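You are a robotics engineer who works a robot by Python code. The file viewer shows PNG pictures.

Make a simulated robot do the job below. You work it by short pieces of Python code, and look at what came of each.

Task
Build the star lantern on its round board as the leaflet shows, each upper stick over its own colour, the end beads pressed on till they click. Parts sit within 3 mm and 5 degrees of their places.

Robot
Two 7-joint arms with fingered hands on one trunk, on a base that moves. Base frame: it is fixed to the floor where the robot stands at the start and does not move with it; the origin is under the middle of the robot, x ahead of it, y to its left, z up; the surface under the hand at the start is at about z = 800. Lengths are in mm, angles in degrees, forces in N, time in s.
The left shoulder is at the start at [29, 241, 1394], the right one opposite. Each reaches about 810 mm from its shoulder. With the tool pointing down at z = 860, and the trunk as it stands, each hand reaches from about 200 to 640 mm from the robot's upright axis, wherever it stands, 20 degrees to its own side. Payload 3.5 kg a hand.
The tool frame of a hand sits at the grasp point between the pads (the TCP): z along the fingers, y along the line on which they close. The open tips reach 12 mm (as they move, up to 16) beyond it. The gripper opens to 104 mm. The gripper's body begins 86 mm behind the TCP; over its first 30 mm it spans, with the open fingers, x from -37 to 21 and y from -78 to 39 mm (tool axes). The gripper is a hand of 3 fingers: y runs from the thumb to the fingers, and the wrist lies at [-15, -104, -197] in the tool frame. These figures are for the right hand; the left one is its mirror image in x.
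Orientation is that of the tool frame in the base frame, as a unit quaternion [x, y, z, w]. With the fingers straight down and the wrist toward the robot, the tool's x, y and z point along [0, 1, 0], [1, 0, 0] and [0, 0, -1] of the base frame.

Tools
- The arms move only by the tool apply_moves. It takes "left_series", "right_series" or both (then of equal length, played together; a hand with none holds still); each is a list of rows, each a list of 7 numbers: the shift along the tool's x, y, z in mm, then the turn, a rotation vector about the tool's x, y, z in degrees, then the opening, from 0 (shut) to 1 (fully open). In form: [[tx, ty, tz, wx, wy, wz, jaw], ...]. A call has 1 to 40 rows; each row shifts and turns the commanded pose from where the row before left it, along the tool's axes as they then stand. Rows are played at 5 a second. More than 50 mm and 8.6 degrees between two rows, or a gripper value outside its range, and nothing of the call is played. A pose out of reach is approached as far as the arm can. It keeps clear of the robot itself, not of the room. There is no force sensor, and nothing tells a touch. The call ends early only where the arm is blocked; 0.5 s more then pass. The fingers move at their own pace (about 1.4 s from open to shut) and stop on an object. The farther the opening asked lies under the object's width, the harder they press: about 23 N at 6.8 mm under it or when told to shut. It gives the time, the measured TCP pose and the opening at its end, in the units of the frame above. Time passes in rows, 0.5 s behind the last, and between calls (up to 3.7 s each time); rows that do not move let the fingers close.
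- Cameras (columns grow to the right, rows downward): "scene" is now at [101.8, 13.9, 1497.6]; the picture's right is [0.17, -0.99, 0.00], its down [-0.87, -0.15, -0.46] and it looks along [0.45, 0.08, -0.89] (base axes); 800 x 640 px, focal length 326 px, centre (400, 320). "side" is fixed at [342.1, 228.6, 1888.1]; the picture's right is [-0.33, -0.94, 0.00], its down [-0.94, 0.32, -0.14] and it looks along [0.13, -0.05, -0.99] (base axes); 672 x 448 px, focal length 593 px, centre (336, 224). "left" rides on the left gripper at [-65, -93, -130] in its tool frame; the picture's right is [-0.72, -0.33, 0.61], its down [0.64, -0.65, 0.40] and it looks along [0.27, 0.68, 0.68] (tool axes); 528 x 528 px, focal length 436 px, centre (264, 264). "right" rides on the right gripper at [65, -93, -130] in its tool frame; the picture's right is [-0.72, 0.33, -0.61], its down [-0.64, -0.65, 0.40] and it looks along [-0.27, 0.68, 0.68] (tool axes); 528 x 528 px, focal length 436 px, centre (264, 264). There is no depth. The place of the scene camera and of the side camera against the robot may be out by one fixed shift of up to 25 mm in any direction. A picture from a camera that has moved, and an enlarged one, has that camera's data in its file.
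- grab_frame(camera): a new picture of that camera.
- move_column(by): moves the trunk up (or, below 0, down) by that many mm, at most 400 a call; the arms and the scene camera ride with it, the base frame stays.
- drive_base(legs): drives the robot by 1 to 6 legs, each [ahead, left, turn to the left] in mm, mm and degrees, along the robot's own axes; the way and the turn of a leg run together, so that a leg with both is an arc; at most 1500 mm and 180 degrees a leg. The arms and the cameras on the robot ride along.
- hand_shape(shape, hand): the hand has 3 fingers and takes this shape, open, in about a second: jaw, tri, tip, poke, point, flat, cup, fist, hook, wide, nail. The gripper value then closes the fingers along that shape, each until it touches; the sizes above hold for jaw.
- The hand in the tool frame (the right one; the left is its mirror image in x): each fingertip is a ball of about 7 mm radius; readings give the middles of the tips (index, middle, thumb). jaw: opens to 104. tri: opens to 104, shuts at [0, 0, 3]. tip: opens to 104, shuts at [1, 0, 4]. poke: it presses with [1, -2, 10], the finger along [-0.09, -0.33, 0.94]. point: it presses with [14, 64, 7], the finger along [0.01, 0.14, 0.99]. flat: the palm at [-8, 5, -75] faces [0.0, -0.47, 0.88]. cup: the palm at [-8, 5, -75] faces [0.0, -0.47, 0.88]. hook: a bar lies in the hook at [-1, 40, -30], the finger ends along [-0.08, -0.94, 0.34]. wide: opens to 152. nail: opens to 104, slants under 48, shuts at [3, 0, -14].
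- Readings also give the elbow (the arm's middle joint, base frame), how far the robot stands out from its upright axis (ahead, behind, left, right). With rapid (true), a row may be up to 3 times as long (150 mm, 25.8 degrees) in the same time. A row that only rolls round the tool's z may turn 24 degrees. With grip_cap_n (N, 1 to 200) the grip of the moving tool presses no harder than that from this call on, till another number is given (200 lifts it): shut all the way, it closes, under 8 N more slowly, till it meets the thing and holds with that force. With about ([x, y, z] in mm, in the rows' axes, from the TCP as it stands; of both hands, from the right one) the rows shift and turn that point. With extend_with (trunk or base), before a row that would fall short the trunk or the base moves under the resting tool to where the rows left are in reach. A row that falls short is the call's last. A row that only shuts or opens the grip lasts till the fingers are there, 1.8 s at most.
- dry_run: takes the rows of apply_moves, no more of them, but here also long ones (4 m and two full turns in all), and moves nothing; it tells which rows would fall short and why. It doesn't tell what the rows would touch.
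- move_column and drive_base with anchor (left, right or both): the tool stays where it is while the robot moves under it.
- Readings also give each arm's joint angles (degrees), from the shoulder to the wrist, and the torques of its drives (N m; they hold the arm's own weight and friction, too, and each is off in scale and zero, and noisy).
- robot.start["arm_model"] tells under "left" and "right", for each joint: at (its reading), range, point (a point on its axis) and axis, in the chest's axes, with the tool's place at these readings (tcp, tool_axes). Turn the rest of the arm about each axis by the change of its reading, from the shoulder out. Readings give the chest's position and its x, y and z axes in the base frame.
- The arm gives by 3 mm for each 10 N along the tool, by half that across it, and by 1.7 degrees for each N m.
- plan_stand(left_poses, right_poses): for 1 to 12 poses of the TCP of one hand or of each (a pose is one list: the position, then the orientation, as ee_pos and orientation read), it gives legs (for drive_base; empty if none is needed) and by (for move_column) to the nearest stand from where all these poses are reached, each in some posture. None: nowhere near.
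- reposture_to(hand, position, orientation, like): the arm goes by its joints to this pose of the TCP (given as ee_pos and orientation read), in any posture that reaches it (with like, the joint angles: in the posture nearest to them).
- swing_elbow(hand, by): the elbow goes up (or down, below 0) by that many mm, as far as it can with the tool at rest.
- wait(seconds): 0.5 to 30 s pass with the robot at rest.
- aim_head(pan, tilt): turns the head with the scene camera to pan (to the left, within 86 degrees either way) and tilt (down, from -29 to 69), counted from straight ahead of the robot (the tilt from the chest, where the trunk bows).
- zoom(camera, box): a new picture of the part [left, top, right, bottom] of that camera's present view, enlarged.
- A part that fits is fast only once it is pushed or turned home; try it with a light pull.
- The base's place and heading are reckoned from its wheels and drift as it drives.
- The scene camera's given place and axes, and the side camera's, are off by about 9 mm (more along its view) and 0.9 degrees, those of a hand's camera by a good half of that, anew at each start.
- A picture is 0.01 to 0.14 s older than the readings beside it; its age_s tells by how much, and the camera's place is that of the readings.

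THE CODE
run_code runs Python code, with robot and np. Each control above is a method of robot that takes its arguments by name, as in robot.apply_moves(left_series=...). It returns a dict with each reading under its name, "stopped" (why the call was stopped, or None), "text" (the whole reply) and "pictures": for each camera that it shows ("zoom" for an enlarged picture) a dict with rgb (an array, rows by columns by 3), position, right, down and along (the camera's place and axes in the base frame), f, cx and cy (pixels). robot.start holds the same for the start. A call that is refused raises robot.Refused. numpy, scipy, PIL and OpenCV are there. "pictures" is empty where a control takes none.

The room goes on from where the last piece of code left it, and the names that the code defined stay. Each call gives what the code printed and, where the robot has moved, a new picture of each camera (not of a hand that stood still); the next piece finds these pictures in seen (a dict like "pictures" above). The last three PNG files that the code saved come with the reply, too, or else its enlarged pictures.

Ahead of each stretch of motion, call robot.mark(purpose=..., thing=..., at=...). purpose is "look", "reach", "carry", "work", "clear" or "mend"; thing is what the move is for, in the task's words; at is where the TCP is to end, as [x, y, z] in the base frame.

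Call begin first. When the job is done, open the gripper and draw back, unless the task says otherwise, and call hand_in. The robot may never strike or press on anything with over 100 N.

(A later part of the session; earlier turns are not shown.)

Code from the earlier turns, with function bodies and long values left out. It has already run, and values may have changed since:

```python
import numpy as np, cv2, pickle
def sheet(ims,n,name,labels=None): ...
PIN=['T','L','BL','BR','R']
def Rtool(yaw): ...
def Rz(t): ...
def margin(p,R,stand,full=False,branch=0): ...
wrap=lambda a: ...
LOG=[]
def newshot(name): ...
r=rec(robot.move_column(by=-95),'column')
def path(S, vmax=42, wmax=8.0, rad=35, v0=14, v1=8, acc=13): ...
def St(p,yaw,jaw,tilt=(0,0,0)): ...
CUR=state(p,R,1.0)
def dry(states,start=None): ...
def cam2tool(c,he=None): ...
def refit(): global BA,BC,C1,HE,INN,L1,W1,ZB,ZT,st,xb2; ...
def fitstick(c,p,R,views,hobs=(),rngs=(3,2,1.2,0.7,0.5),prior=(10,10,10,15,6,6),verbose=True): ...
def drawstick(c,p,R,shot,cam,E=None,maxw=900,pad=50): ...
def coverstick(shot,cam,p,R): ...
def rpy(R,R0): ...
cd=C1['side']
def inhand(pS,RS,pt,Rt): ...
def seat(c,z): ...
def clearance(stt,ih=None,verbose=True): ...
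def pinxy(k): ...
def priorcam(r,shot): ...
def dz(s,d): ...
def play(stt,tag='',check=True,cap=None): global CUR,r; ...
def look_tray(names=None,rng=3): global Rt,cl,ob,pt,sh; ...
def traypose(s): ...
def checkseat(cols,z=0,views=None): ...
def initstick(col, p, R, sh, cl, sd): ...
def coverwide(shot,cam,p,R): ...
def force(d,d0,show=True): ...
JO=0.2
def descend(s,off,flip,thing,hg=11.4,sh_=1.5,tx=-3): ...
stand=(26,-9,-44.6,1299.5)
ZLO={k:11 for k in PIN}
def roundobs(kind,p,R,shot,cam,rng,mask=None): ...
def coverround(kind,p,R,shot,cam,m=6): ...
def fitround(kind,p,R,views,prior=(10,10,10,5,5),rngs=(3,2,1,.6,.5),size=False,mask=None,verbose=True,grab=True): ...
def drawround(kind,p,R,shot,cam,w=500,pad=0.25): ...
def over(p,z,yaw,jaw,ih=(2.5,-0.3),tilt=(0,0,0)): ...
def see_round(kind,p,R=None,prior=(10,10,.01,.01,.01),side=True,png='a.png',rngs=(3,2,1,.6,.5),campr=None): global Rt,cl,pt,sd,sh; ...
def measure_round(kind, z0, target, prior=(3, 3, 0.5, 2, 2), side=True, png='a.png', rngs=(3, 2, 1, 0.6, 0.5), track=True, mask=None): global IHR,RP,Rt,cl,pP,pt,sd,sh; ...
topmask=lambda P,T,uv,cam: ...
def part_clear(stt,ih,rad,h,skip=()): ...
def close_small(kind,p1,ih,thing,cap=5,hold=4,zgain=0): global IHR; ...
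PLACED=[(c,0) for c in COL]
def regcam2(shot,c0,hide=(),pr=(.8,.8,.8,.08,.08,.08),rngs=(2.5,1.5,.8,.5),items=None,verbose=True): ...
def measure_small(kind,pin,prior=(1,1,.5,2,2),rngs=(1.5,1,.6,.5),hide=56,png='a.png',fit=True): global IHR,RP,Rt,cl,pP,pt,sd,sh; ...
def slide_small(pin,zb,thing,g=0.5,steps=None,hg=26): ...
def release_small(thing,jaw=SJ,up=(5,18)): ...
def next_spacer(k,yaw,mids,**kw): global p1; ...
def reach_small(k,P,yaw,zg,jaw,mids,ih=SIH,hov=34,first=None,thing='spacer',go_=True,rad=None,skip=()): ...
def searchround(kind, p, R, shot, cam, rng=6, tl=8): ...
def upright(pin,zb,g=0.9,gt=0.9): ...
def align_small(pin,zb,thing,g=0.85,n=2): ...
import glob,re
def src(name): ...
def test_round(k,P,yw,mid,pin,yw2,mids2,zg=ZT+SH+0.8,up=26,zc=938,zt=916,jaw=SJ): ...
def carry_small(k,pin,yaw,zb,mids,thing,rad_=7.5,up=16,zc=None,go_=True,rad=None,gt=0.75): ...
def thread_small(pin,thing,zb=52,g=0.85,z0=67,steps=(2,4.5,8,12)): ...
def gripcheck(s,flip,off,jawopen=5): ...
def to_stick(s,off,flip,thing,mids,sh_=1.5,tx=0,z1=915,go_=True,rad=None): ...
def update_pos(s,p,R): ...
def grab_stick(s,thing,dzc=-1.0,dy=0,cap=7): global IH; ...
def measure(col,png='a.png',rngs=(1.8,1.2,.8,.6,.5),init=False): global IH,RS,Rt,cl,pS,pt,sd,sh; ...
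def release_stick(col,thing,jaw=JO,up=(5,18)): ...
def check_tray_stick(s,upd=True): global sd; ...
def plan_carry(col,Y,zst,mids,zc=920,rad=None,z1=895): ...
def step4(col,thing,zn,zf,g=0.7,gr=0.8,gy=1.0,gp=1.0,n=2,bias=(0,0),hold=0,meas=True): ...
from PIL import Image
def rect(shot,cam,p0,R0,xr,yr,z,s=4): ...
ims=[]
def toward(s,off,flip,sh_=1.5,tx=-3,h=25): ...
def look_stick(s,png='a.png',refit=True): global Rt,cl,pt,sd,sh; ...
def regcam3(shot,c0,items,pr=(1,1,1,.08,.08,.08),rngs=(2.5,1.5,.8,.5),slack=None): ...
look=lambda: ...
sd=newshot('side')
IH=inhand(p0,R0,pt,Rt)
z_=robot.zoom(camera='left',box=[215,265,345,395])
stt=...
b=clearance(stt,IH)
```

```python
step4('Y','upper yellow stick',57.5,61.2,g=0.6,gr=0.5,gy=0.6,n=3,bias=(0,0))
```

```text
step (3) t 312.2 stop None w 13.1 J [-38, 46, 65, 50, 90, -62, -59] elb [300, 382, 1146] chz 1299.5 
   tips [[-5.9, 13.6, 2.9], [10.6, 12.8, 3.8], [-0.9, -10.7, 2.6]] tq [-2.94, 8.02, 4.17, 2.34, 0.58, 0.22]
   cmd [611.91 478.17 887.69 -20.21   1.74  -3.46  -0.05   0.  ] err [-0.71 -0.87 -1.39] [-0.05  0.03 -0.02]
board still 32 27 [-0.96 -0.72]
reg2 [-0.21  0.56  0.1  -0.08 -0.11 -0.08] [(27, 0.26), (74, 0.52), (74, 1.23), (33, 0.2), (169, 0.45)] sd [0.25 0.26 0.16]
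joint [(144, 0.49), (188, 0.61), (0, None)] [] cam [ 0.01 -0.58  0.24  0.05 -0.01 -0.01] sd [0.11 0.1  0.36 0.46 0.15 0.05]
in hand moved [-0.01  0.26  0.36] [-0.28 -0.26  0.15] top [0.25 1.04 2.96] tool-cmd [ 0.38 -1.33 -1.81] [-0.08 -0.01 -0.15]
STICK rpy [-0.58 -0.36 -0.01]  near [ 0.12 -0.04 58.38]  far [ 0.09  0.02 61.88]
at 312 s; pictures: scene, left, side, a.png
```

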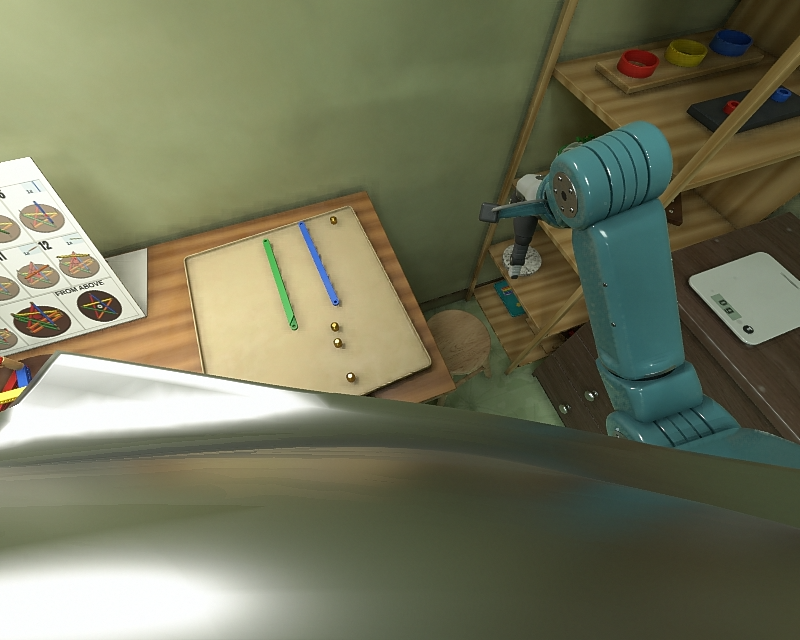

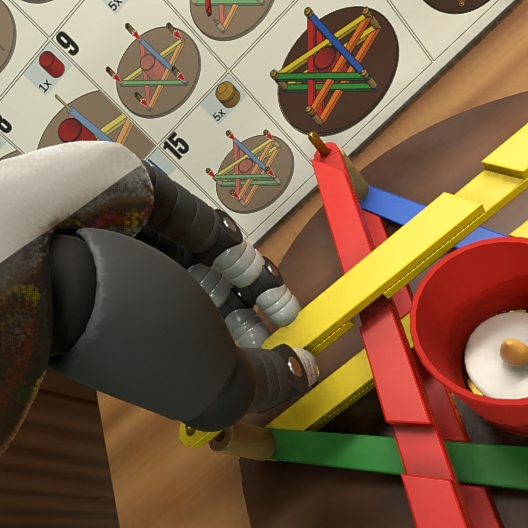

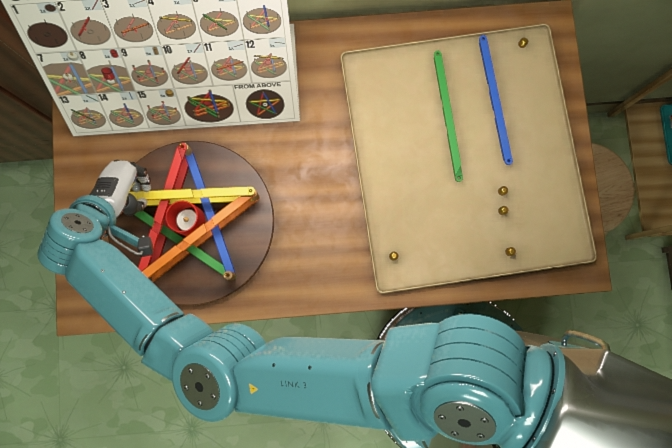

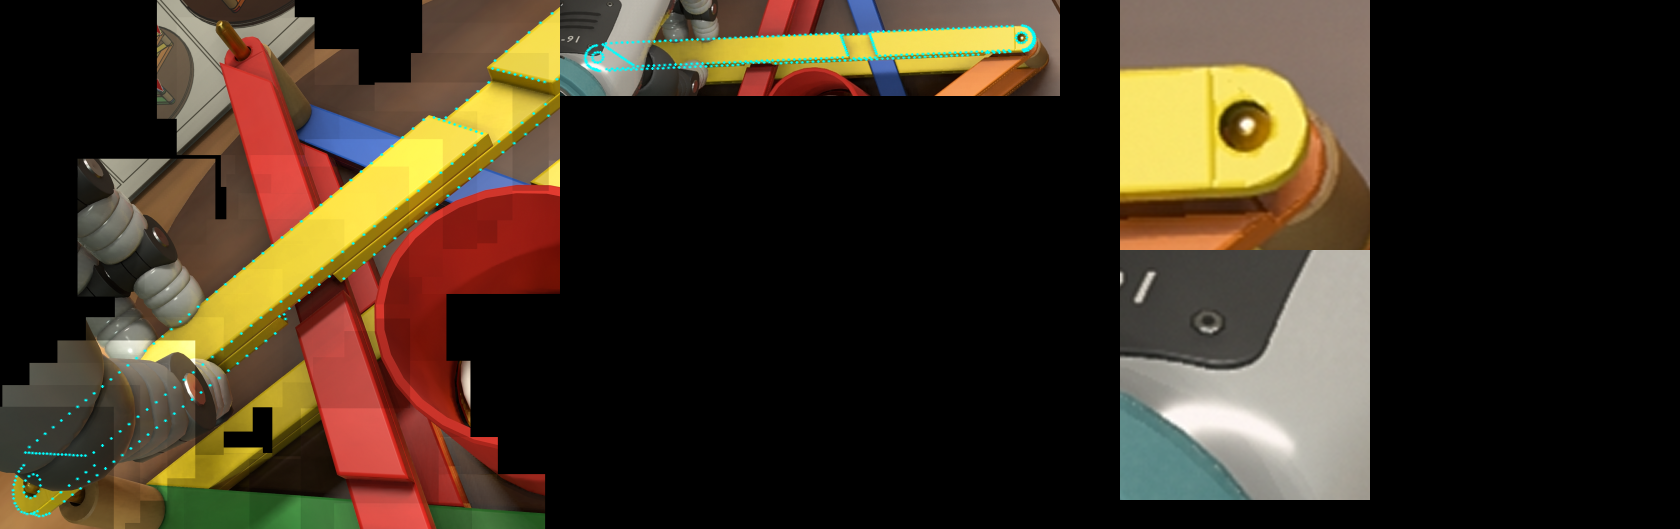

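```python
def offs(col,z=45):
    p_,R_=seat(col,ZB+z); return p_,R_
Rr=seat('R',ZB)[1]; Ry=seat('Y',ZB)[1]; Ro=seat('O',ZB)[1]
d=Ry.T@Rr@[0.3,-0.42,0]; print('red offset in yellow frame',d,'orange',Ry.T@Ro@[-0.67,-0.12,0])
step4('Y','upper yellow stick',51.5,56.0,g=0.9,gr=0.5,gy=0.5,n=3,bias=tuple(np.clip(d[:2]*0.8,-.4,.4)))
```

```text
red offset in yellow frame [0.49 0.16 0.  ] orange [0.47 0.49 0.  ]
step (3) t 313.1 stop None w 12.6 J [-37, 46, 65, 48, 90, -62, -60] elb [307, 382, 1145] chz 1299.5 
   tips [[-5.7, 14.2, 4.0], [10.6, 12.8, 3.8], [-0.9, -10.7, 2.6]] tq [-3.49, 8.1, 4.21, 2.02, 0.14, 0.84]
   cmd [611.93 478.49 881.05 -20.22   2.02  -3.72  -0.07   0.  ] err [ 1.37 -0.69 -2.05] [-0.32  0.29  0.06]
board still 44 44 [-0.08 -0.  ]
reg2 [ 0.49  0.68 -0.51 -0.1  -0.08 -0.07] [(31, 0.36), (69, 0.47), (68, 0.87), (34, 0.33), (164, 0.45)] sd [0.24 0.24 0.15]
joint [(124, 0.44), (193, 0.63), (0, None)] [] cam [-0.01 -0.33  0.16  0.03 -0.01 -0.  ] sd [0.11 0.11 0.37 0.53 0.15 0.05]
in hand moved [-0.16  0.59  1.58] [ 0.54 -1.46  0.04] top [0.34 1.6  2.88] tool-cmd [ 0.84 -0.73 -2.04] [-0.33  0.23 -0.02]
STICK rpy [-0.03 -1.8  -0.07]  near [ 0.78 -0.77 52.93]  far [ 0.74 -0.47 50.45]
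at 313 s; pictures: scene, left, side, a.png
```

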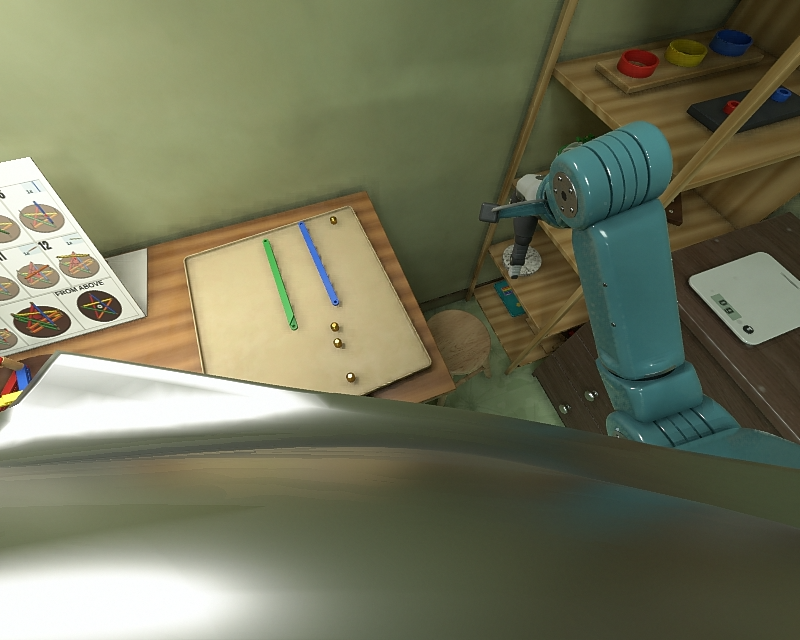

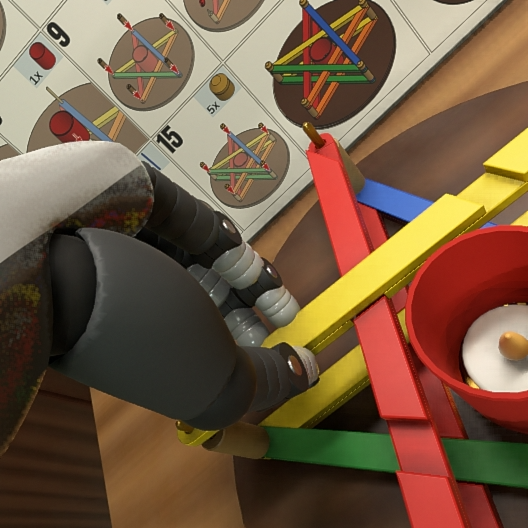

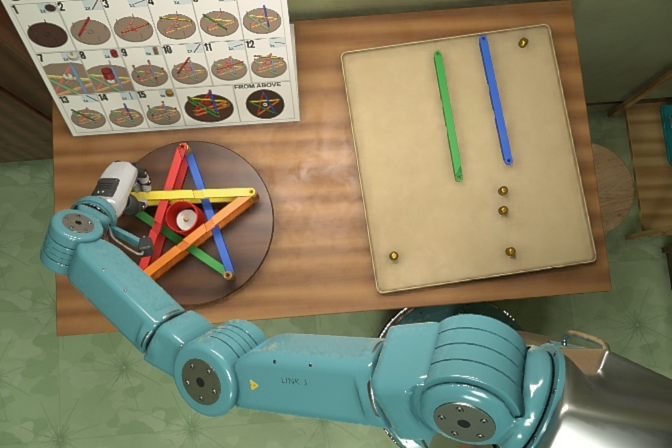

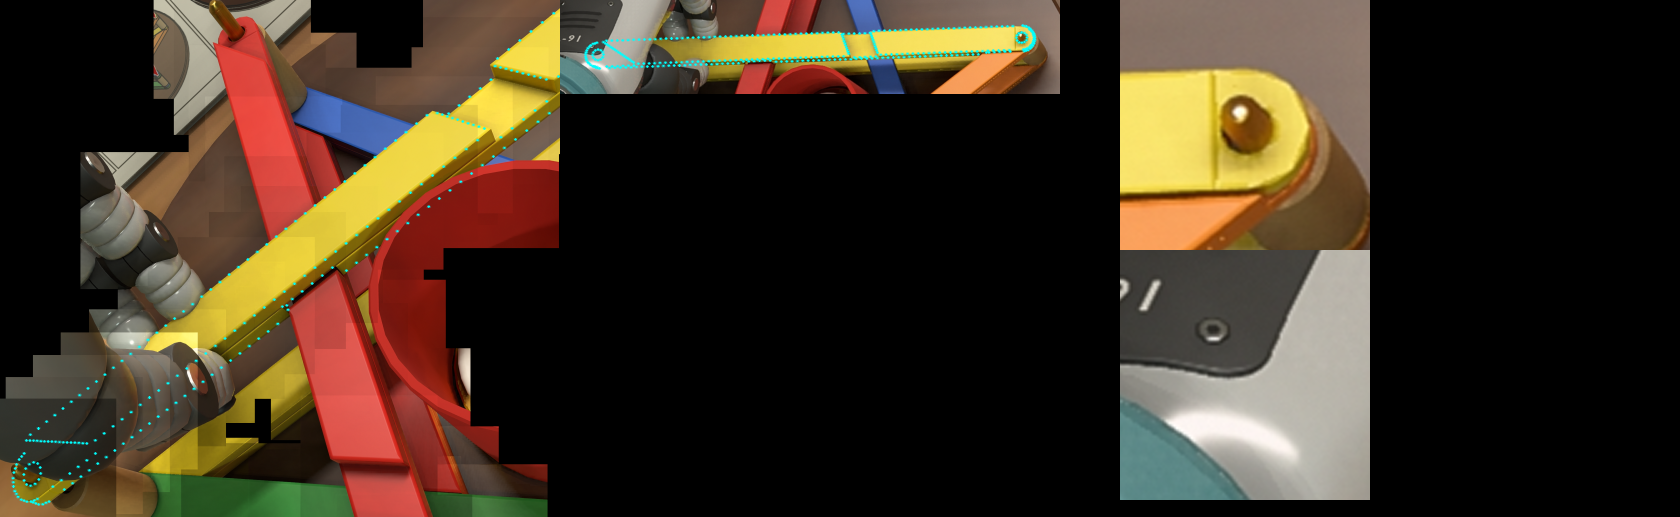

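```python
step4('Y','upper yellow stick',48.0,50.2,g=1.0,gr=0.0,gy=0.3,gp=0.6,n=3,bias=(0.3,0.25))
```

```text
step (3) t 314.0 stop None w 12.6 J [-36, 47, 64, 46, 90, -62, -62] elb [311, 380, 1145] chz 1299.4 
   tips [[-5.7, 14.2, 4.0], [10.6, 12.8, 3.8], [-1.0, -9.9, 2.4]] tq [-3.56, 7.67, 3.78, 1.75, 0.05, 0.53]
   cmd [610.93 478.45 877.19 -20.22   1.98  -4.4   -0.08   0.  ] err [-0.63 -1.55 -0.99] [-0.2   0.05  0.16]
board still 46 45 [-0.09  0.03]
reg2 [-0.58  0.53  0.04 -0.11 -0.09  0.02] [(32, 0.25), (56, 0.49), (75, 0.6), (31, 0.28), (169, 0.44)] sd [0.24 0.24 0.14]
joint [(115, 0.44), (196, 0.5), (0, None)] [] cam [-0.08 -0.45  0.27  0.05 -0.01  0.01] sd [0.12 0.1  0.37 0.54 0.16 0.05]
in hand moved [ 0.14  0.44 -0.28] [-1.54  0.29  0.05] top [0.34 1.73 2.95] tool-cmd [ 0.92 -0.82 -1.2 ] [-0.1   0.02  0.06]
STICK rpy [-1.33 -0.64 -0.1 ]  near [ 0.35 -0.28 48.72]  far [ 0.31  0.23 51.07]
at 314 s; pictures: scene, left, side, a.png
```

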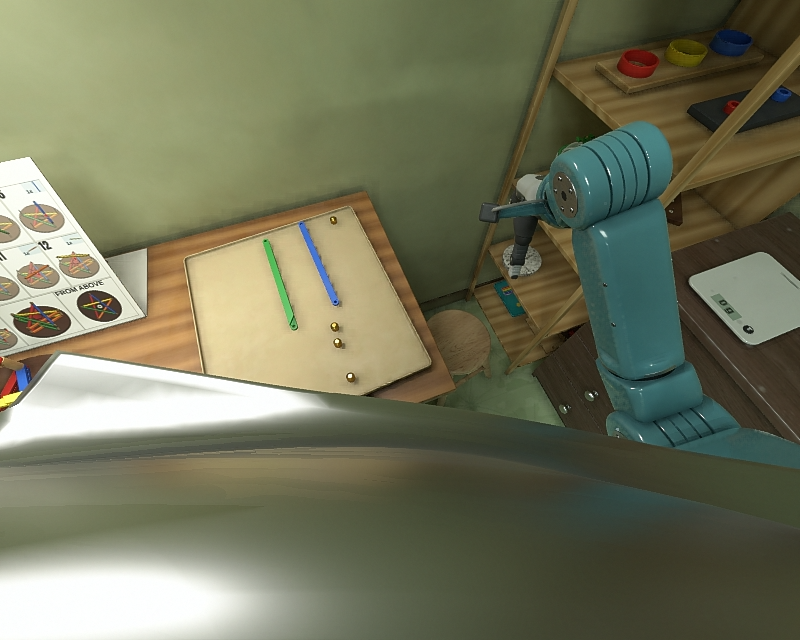

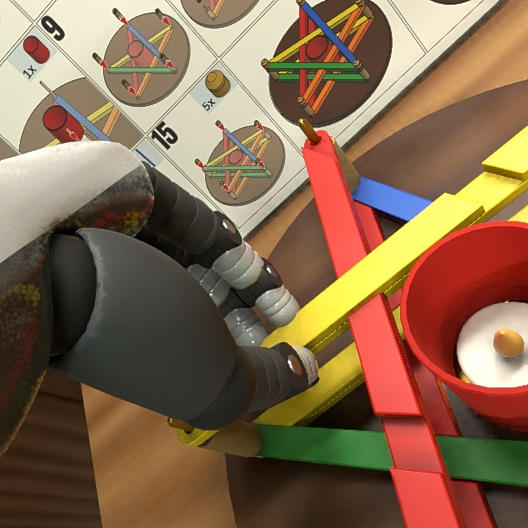

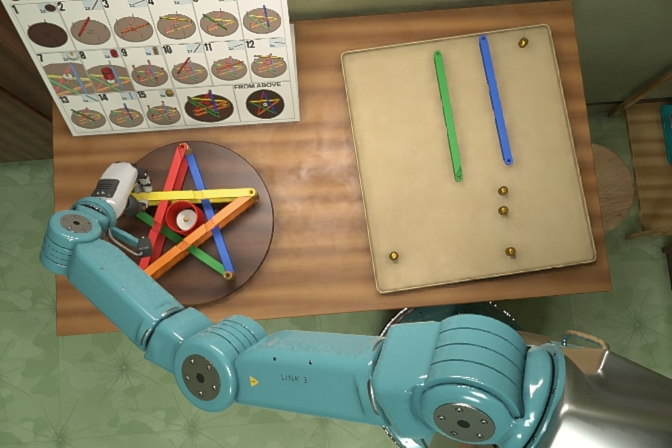

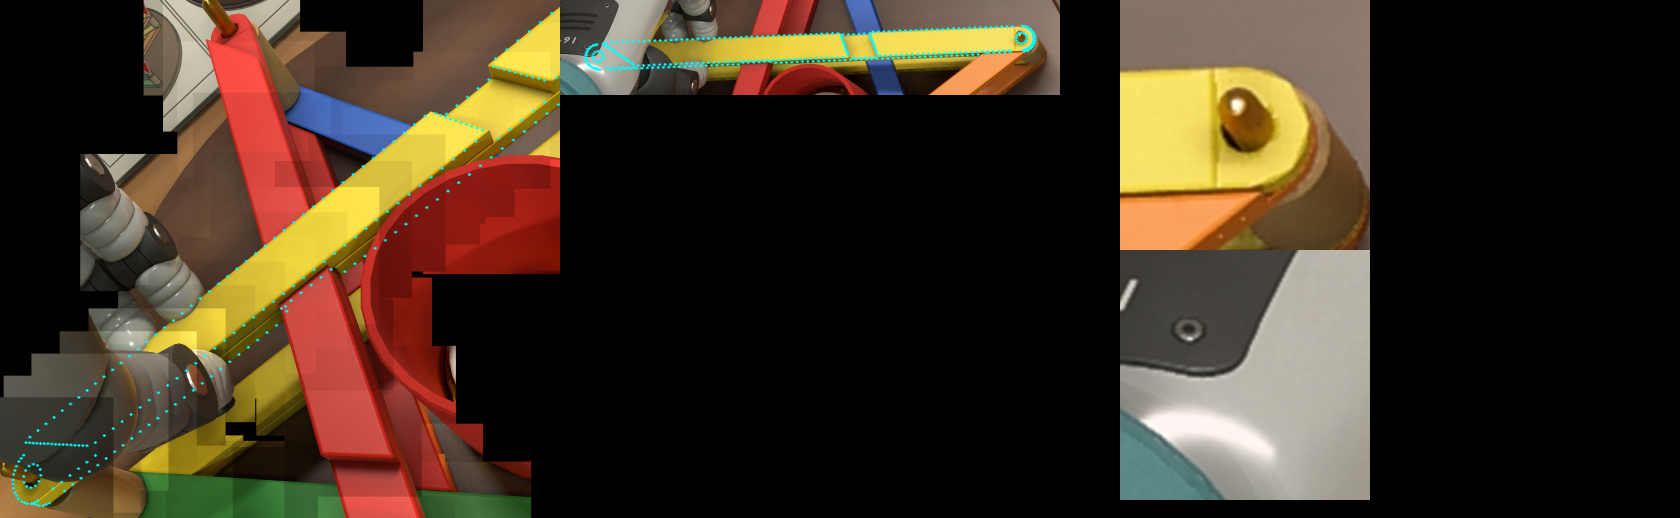

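```python
step4('Y','upper yellow stick',44.8,49.8,g=0.6,gr=0.5,gy=0.3,gp=0.7,n=2,bias=(0.3,0.1))
```

```text
step (2) t 314.6 stop None w 12.6 J [-35, 48, 64, 44, 90, -62, -62] elb [316, 379, 1146] chz 1299.5 
   tips [[-5.7, 14.2, 4.0], [10.7, 14.3, 3.4], [-1.0, -9.9, 2.4]] tq [-3.58, 7.39, 3.39, 2.05, 0.06, 0.56]
   cmd [610.93 478.52 873.9  -20.21   2.62  -4.88  -0.11   0.  ] err [ 0.97 -0.12 -0.3 ] [-0.35  0.18 -0.36]
board still 46 47 [-0.08  0.03]
reg2 [ 0.08  0.32 -0.01 -0.07 -0.08  0.01] [(33, 0.3), (58, 0.37), (73, 0.47), (30, 0.08), (175, 0.49)] sd [0.24 0.24 0.14]
joint [(112, 0.53), (188, 0.41), (0, None)] [] cam [ 0.   -0.42  0.18  0.04 -0.    0.01] sd [0.12 0.11 0.36 0.56 0.16 0.05]
in hand moved [-0.18 -0.77 -0.67] [ 1.62  0.48 -0.45] top [0.29 1.77 2.78] tool-cmd [ 1.17 -0.86 -0.83] [-0.31  0.21 -0.34]
STICK rpy [ 0.77  0.09 -0.11]  near [ 0.32 -0.18 45.26]  far [ 0.33  0.22 50.65]
at 315 s; pictures: scene, side, a.png
```

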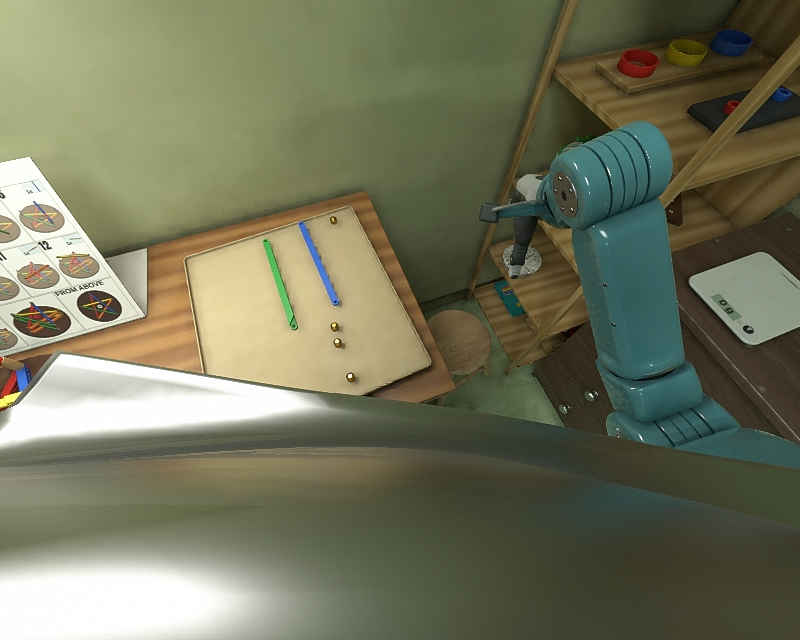

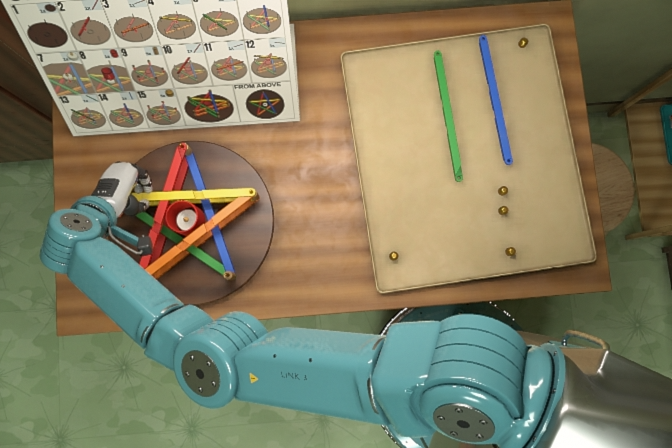

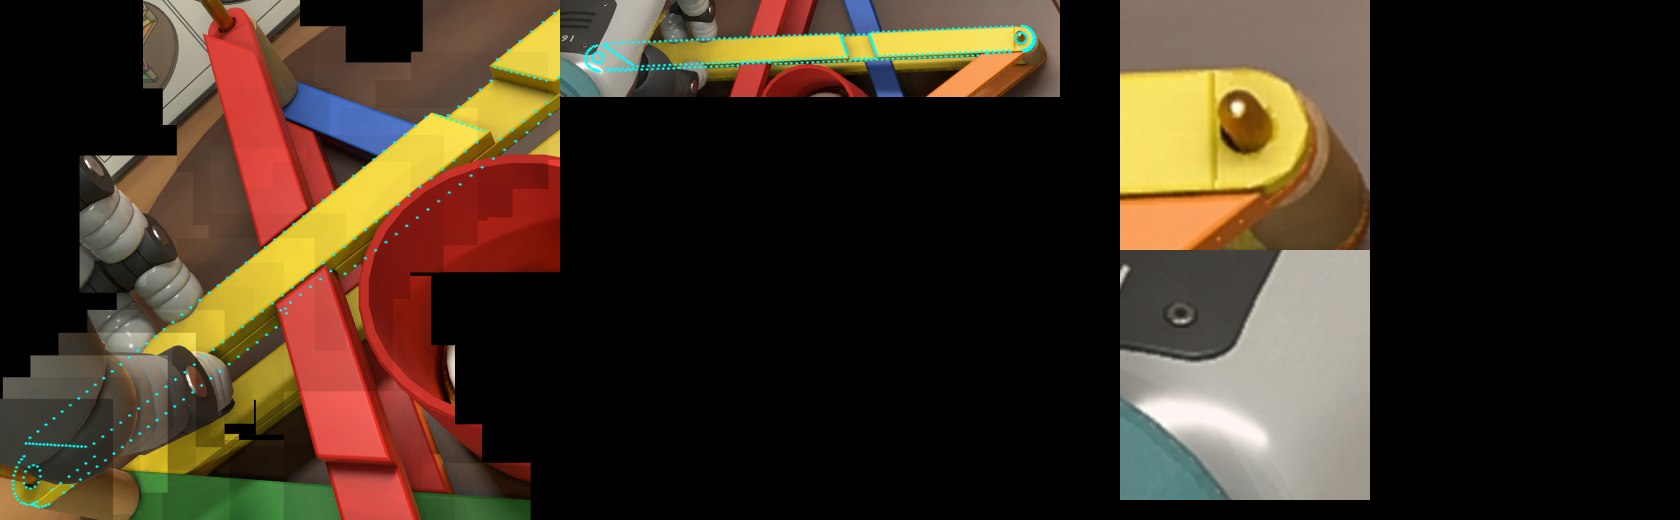

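```python
release_stick('Y','upper yellow stick'); ZLO['R']=56; ZLO['L']=52
gripcheck('G1',0,-66)
def to_stick(s,off,flip,thing,mids,sh_=1.5,tx=0,z1=915,go_=True,rad=None):
    tg=toward(s,off,flip,sh_,tx); 
    if mids: tg[3]=mids[-1][3]+wrap(tg[3]-mids[-1][3])
    ab=dz(tg,30)
    S=[CUR,St([*CUR[:2],z1],CUR[3],JO)]+[St([x,y,z],yw,JO) for x,y,z,yw in mids]+[ab,tg]
    stt=path(S,rad=rad or [16]+[100]*len(mids)+[14],v0=16,v1=6,acc=12)
    b=clearance(stt,verbose=False); b={kk:round(v) for kk,v in b.items() if v<30}; tx_=dry(stt); print(b,len(stt),tx_.strip(),tg)
    if go_:
        assert 'every row' in tx_ and min([v for kk,v in b.items() if not (kk in PIN and np.linalg.norm(pinxy(kk)-CUR[:2])<10)]+[9])>4
        robot.mark(purpose="reach",thing=thing,at=list(tg[:3])); play(stt,'to'+s)
    return stt
DYAW=-1.5
for mids in ([(560,200,915,-60)],[(590,180,915,-55)],[(560,250,915,-40),(560,50,900,-85)]):
    stt=to_stick('G1',-66,0,'upper green stick',mids,sh_=0.3,go_=False)
    if 'every row' in dry(stt): to_stick('G1',-66,0,'upper green stick',mids,sh_=0.3); break
look_tray(); ims=check_tray_stick('G1'); sheet(ims,2,'a.png')
for c,z in PLACED[5:]: coverstick(sd,cd,*seat(c,ZB+z))
checkseat('ROY',45)
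```

```text
let go (3) t 316.2 stop None w 20.6 J [-39, 47, 66, 49, 90, -63, -58] elb [304, 388, 1152] chz 1299.5 
   tips [[-5.9, 16.0, 4.3], [11.1, 16.7, 4.0], [-0.3, -18.0, 3.8]] tq [-2.85, 7.78, 4.35, 2.27, 0.56, 0.18]
   cmd [610.93 478.52 891.9  -20.21   2.62  -4.88  -0.11   0.2 ] err [-1.93 -0.72 -0.2 ] [-0.35  0.17 -0.52]
Traceback (most recent call last):
  File "code244", line 2, in <module>
    gripcheck('G1',0,-66)
    ~~~~~~~~~^^^^^^^^^^^^
  File "code201", line 10, in gripcheck
    print(s,flip,off,'pick yaw %.0f place yaw %.0f'%(w[3],yawof(Rt_)),'stick centre in tool x %.0f'%ih[0][0],out,'margins',round(margin(w[:3],Rw,stand)),round(margin(pt_,Rt_,stand)))
                                                                                                                                 ~~~~~~^^^^^^^^^^^^^^^^
TypeError: 'numpy.ndarray' object is not callable
at 316 s; pictures: scene, left, side
```

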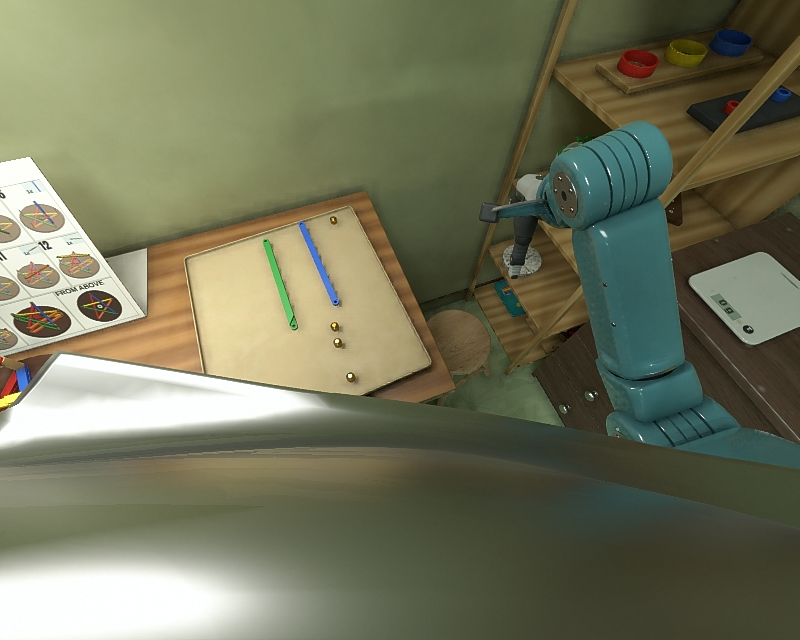

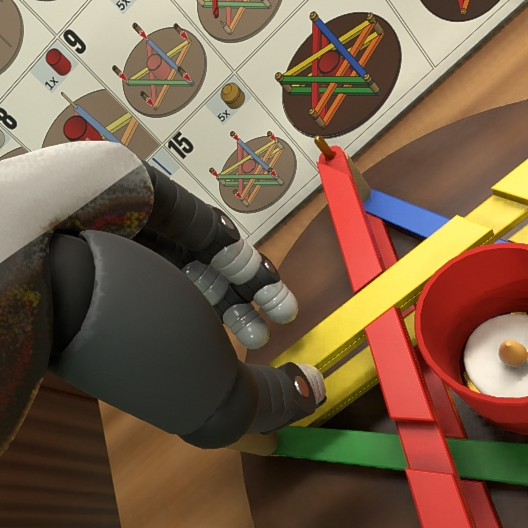

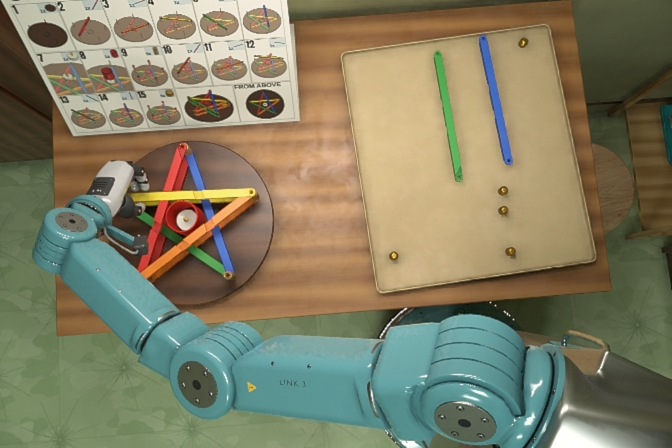

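```python
import traceback
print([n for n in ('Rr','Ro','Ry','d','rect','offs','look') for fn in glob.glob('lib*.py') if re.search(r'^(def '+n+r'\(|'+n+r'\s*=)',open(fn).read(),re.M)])
print(type(margin),type(stand),type(Ry)); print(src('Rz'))
try: margin(np.r_[500,0,830.],Rtool(0),stand)
except Exception: traceback.print_exc()
```

```text
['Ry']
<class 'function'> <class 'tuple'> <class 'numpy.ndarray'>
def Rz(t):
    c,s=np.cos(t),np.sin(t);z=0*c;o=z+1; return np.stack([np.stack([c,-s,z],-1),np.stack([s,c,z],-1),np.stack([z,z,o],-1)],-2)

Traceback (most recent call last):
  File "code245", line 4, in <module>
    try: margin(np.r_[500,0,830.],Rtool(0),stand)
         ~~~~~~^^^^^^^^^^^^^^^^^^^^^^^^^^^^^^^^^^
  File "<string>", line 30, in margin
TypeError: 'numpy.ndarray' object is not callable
at 316 s; pictures: none, as the robot has not moved
```

```python
code=src('Ry'); print(code); exec(code); print(margin(np.r_[500,0,830.],Rtool(0),stand))
gripcheck('G1',0,-66)
def to_stick(s,off,flip,thing,mids,sh_=1.5,tx=0,z1=915,go_=True,rad=None):
    tg=toward(s,off,flip,sh_,tx); 
    if mids: tg[3]=mids[-1][3]+wrap(tg[3]-mids[-1][3])
    ab=dz(tg,30)
    S=[CUR,St([*CUR[:2],z1],CUR[3],JO)]+[St([x,y,z],yw,JO) for x,y,z,yw in mids]+[ab,tg]
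    stt=path(S,rad=rad or [16]+[100]*len(mids)+[14],v0=16,v1=6,acc=12)
    b=clearance(stt,verbose=False); b={kk:round(v) for kk,v in b.items() if v<30}; tx_=dry(stt); print(b,len(stt),tx_.strip(),tg)
    if go_:
        assert 'every row' in tx_ and min([v for kk,v in b.items() if not (kk in PIN and np.linalg.norm(pinxy(kk)-CUR[:2])<10)]+[9])>4
        robot.mark(purpose="reach",thing=thing,at=list(tg[:3])); play(stt,'to'+s)
    return stt
DYAW=-1.5
for mids in ([(560,200,915,-60)],[(590,180,915,-55)],[(560,250,915,-40),(560,50,900,-85)]):
    stt=to_stick('G1',-66,0,'upper green stick',mids,sh_=0.3,go_=False)
    if 'every row' in dry(stt): to_stick('G1',-66,0,'upper green stick',mids,sh_=0.3); break
look_tray(); ims=check_tray_stick('G1'); sheet(ims,2,'a.png')
for c,z in PLACED[5:]: coverstick(sd,cd,*seat(c,ZB+z))
checkseat('ROY',45)
```

```text
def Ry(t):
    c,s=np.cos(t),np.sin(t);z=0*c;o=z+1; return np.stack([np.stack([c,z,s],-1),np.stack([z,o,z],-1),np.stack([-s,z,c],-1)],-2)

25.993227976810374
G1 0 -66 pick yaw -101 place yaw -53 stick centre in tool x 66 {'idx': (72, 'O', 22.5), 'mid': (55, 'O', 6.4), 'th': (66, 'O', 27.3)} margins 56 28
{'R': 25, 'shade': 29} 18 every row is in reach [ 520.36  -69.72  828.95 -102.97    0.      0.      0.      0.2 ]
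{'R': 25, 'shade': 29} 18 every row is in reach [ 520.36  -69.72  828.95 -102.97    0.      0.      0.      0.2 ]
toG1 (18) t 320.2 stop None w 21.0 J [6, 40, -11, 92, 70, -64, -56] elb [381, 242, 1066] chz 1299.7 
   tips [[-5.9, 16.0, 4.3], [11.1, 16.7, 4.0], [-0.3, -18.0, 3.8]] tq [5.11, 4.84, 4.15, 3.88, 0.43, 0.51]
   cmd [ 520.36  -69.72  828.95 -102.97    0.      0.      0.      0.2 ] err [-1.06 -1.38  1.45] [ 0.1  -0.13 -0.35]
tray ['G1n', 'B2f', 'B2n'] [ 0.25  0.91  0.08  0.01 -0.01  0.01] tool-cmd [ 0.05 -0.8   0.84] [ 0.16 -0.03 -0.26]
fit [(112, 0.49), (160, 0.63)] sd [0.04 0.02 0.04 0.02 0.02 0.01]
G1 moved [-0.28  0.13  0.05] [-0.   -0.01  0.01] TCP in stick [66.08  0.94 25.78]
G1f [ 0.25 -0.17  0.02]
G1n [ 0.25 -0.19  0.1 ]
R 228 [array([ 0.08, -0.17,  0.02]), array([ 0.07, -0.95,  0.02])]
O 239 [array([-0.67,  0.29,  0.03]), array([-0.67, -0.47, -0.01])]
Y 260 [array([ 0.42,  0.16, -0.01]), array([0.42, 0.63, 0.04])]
at 320 s; pictures: scene, left, side, a.png
```

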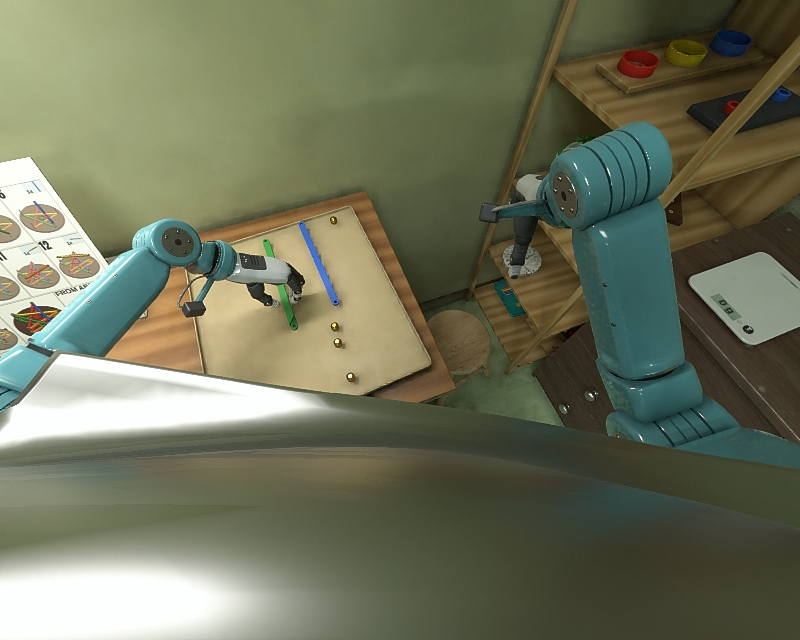

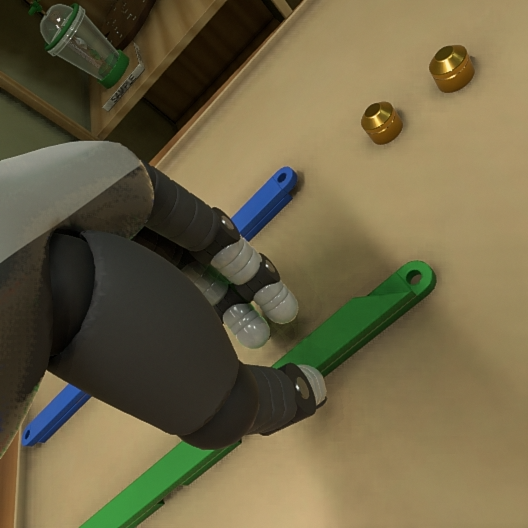

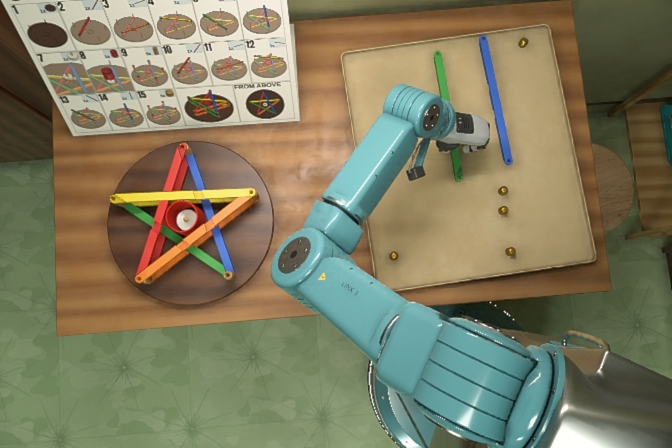

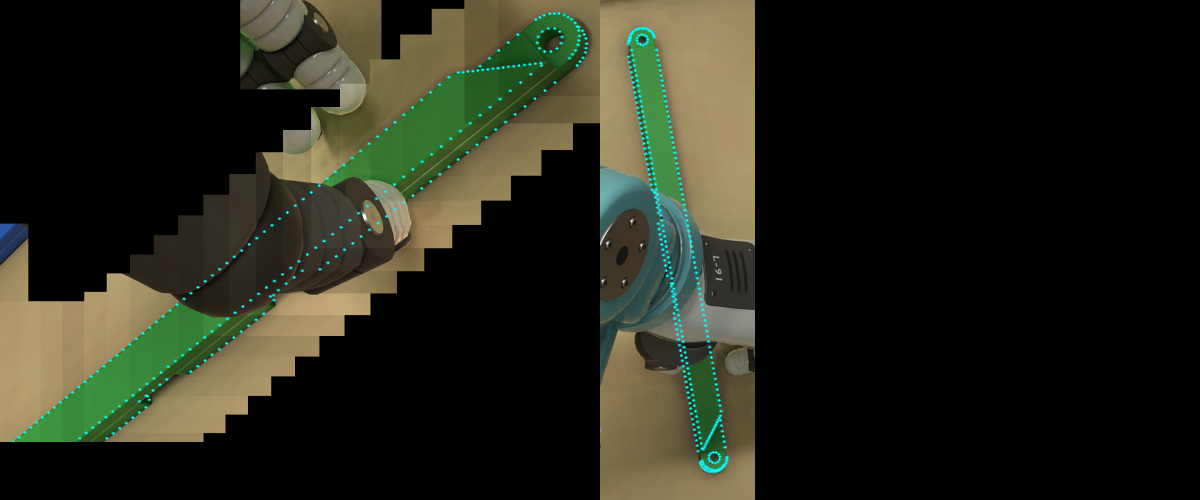

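```python
descend('G1',-66,0,'upper green stick',hg=11.0,sh_=0.5,tx=0); force(LOG[-1],LOG[-2])
```

```text
down (4) t 321.5 stop None w 23.0 J [6, 39, -12, 90, 70, -62, -59] elb [380, 240, 1060] chz 1299.1 
   tips [[-5.9, 16.0, 4.3], [10.9, 18.5, 4.0], [-1.1, -19.1, 2.8]] tq [3.62, 4.74, 2.22, 1.6, -0.41, 0.55]
   cmd [ 520.52  -69.31  814.11 -103.23   -0.16    0.03    0.      0.2 ] err [ 0.38 -1.09  3.69] [ 0.1   0.44 -0.02]
tray ['G1n', 'B2n'] [0.58 0.73 0.54 0.03 0.07 0.11] tool-cmd [ 0.74 -1.06  2.08] [0.11 0.46 0.11]
TCP in stick frame [65.28  0.61 12.24] want [66.   0.5 11. ]
force on hand [-1.62  1.33  8.84] sd [0.42 0.73 1.02] res [ 0.65  0.39 -0.54 -0.15  0.02 -0.02 -0.01]
at 321 s; pictures: scene, left, side, 6018_zoom.png, 6019_zoom.png, 6020_zoom.png
```

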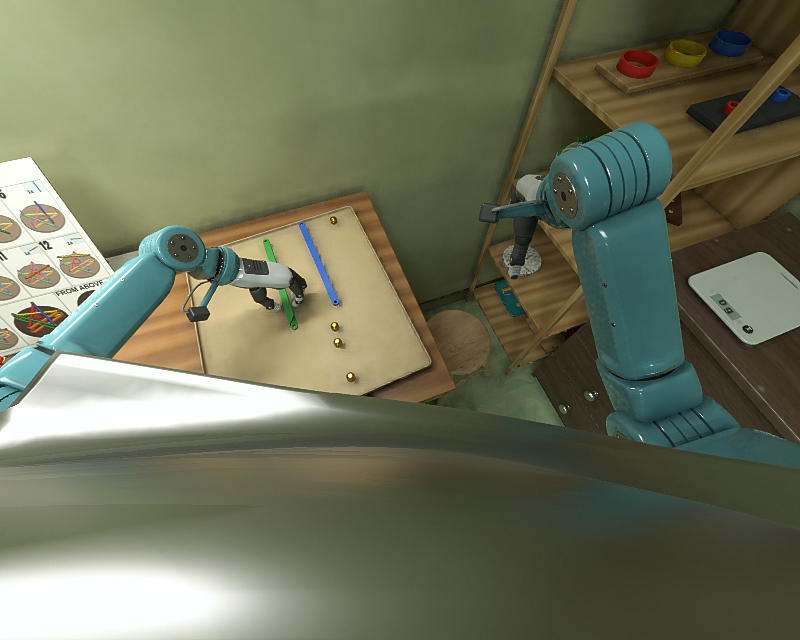

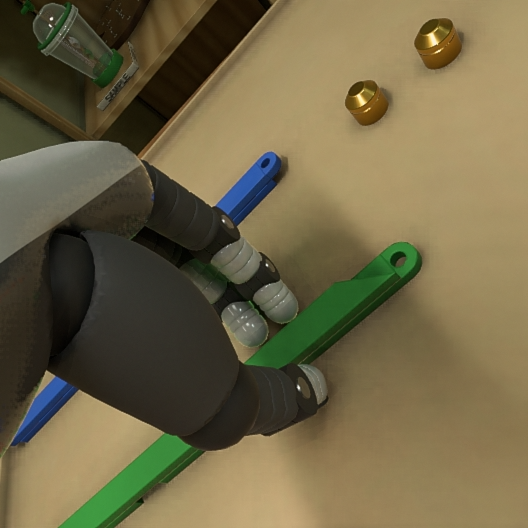

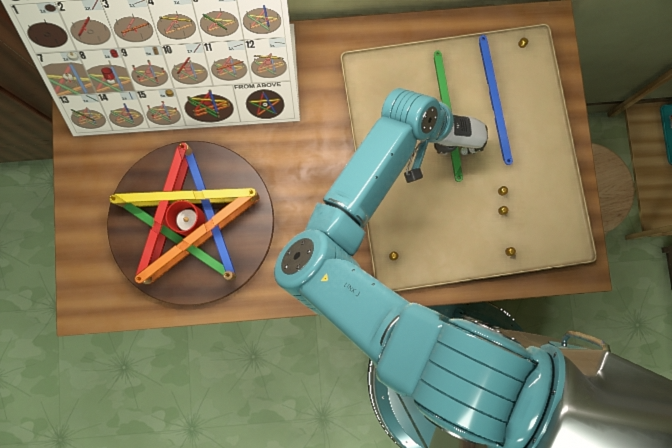

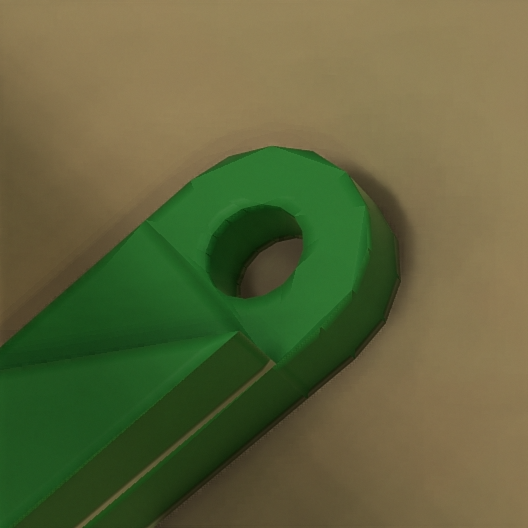

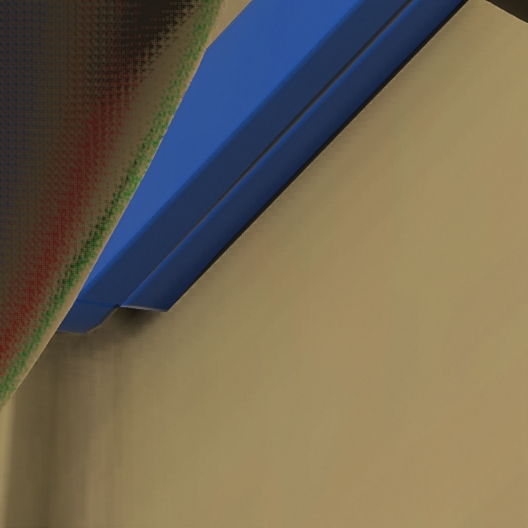

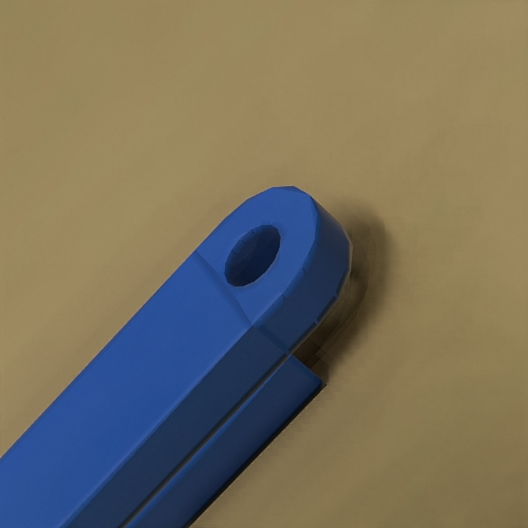

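```python
grab_stick('G1','upper green stick',dzc=2.0,dy=0)
IH=(IH[0]-[0,0,0.4],IH[1]); print(IH[0])
```

```text
close (4) t 323.0 stop None w 14.9 J [6, 39, -12, 90, 70, -62, -59] elb [381, 241, 1059] chz 1299.0 
   tips [[-5.7, 11.5, 2.4], [10.5, 12.6, 3.5], [-1.9, -14.6, 1.7]] tq [4.08, 4.29, 2.62, 2.97, 0.35, 0.58]
   cmd [ 520.52  -69.31  816.11 -103.23   -0.16    0.03    0.      0.  ] err [ 0.48 -0.69 -0.31] [ 0.08  0.33 -0.02]
force on hand [ 1.76  0.7  -3.86] sd [0.42 0.73 1.01] res [-0.55  0.15  0.18  0.02  0.07  0.04 -0.03]
[65.11 -2.76 13.  ]
at 323 s; pictures: scene, left, side
```

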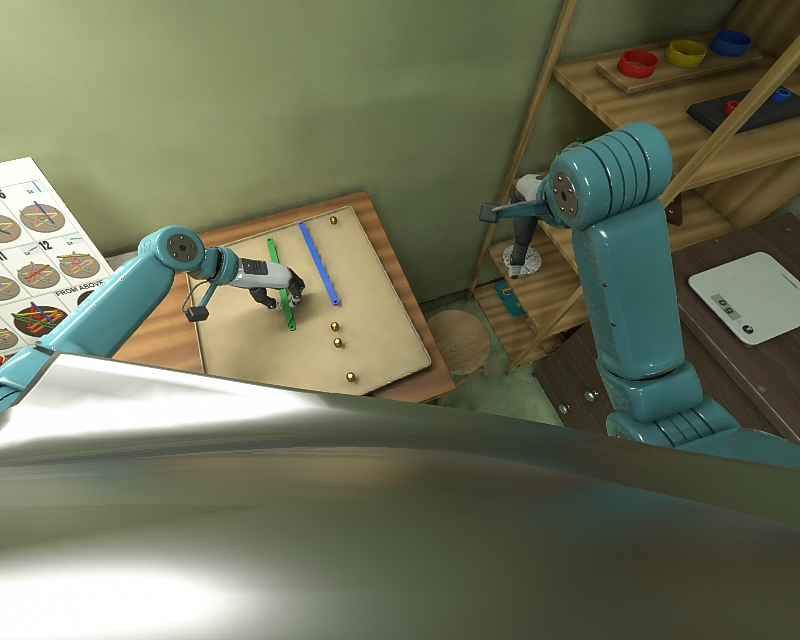

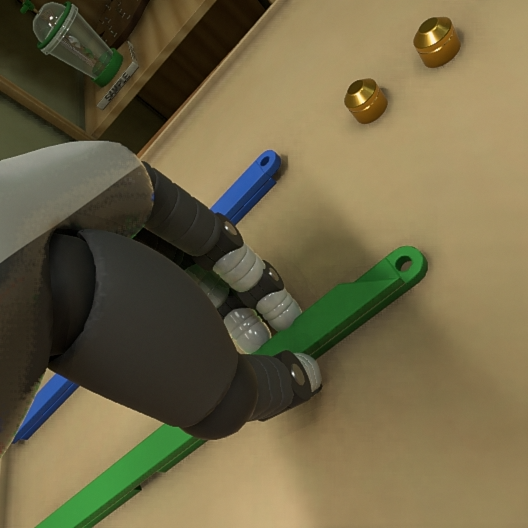

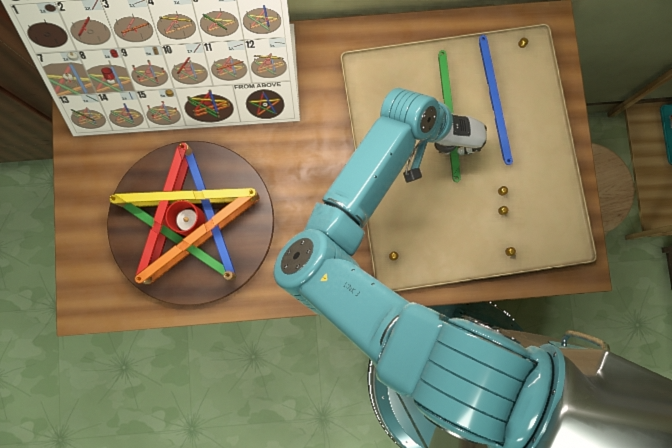

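```python
p0,R0=traypose('G1'); sh=newshot('left'); c0=priorcam(r,sh); sd=newshot('side'); coverwide(sd,cd,p0,R0); sh.fill(robot,(200,1100,2850,3168))
Rg=R0@Rz(np.array(np.radians(-3.0))); pg=p0+R0@[66,0,0]-Rg@[66,0,0]
p1_,R1_=initstick('G',pg,Rg,sh,c0,sd)
p1_,R1_,E=fitstick('G',p1_,R1_,[(sd,cd)],rngs=(3,2,1,.6,.5),prior=(5,5,.02,.02,.02,2),verbose=True); print('moved',R0.T@(p1_-p0),rpy(R1_,R0))
p1_[2]=ZT; cl=regcam3(sh,c0,[('G',p1_,R1_),('B',)+traypose('B2')],slack=[.3,.15]); pt,Rt=cam2tool(cl); IH=inhand(p1_,R1_,pt,Rt)
print('TCP in stick',R1_.T@(pt-p1_),[(R1_.T@(pt+Rt@np.array(t)-p1_)).round(1) for t in r['left_fingertips']])
sheet([drawstick('G',p1_,R1_,sh,cl,maxw=700),drawstick('G',p1_,R1_,sd,cd,maxw=500)],2,'a.png')
```

```text
init [-0.5  0.5 -2.  -0.7] 78
fit [(171, 0.65)] sd [0.04 0.02 0.02 0.02 0.02 0.01]
moved [0.24 2.37 0.13] [-0.01 -0.49 -3.25]
reg3 [ 0.47 -0.11 -0.18 -0.03 -0.01 -0.02] [(124, 0.24), (107, 0.29)] sd [0.3  0.3  0.32]
TCP in stick [65.16  0.43 11.45] [array([70.5, 12.1,  9. ]), array([54.3, 12.7,  8.1]), array([ 67.4, -14.1,   9.7])]
at 323 s; pictures: a.png
```

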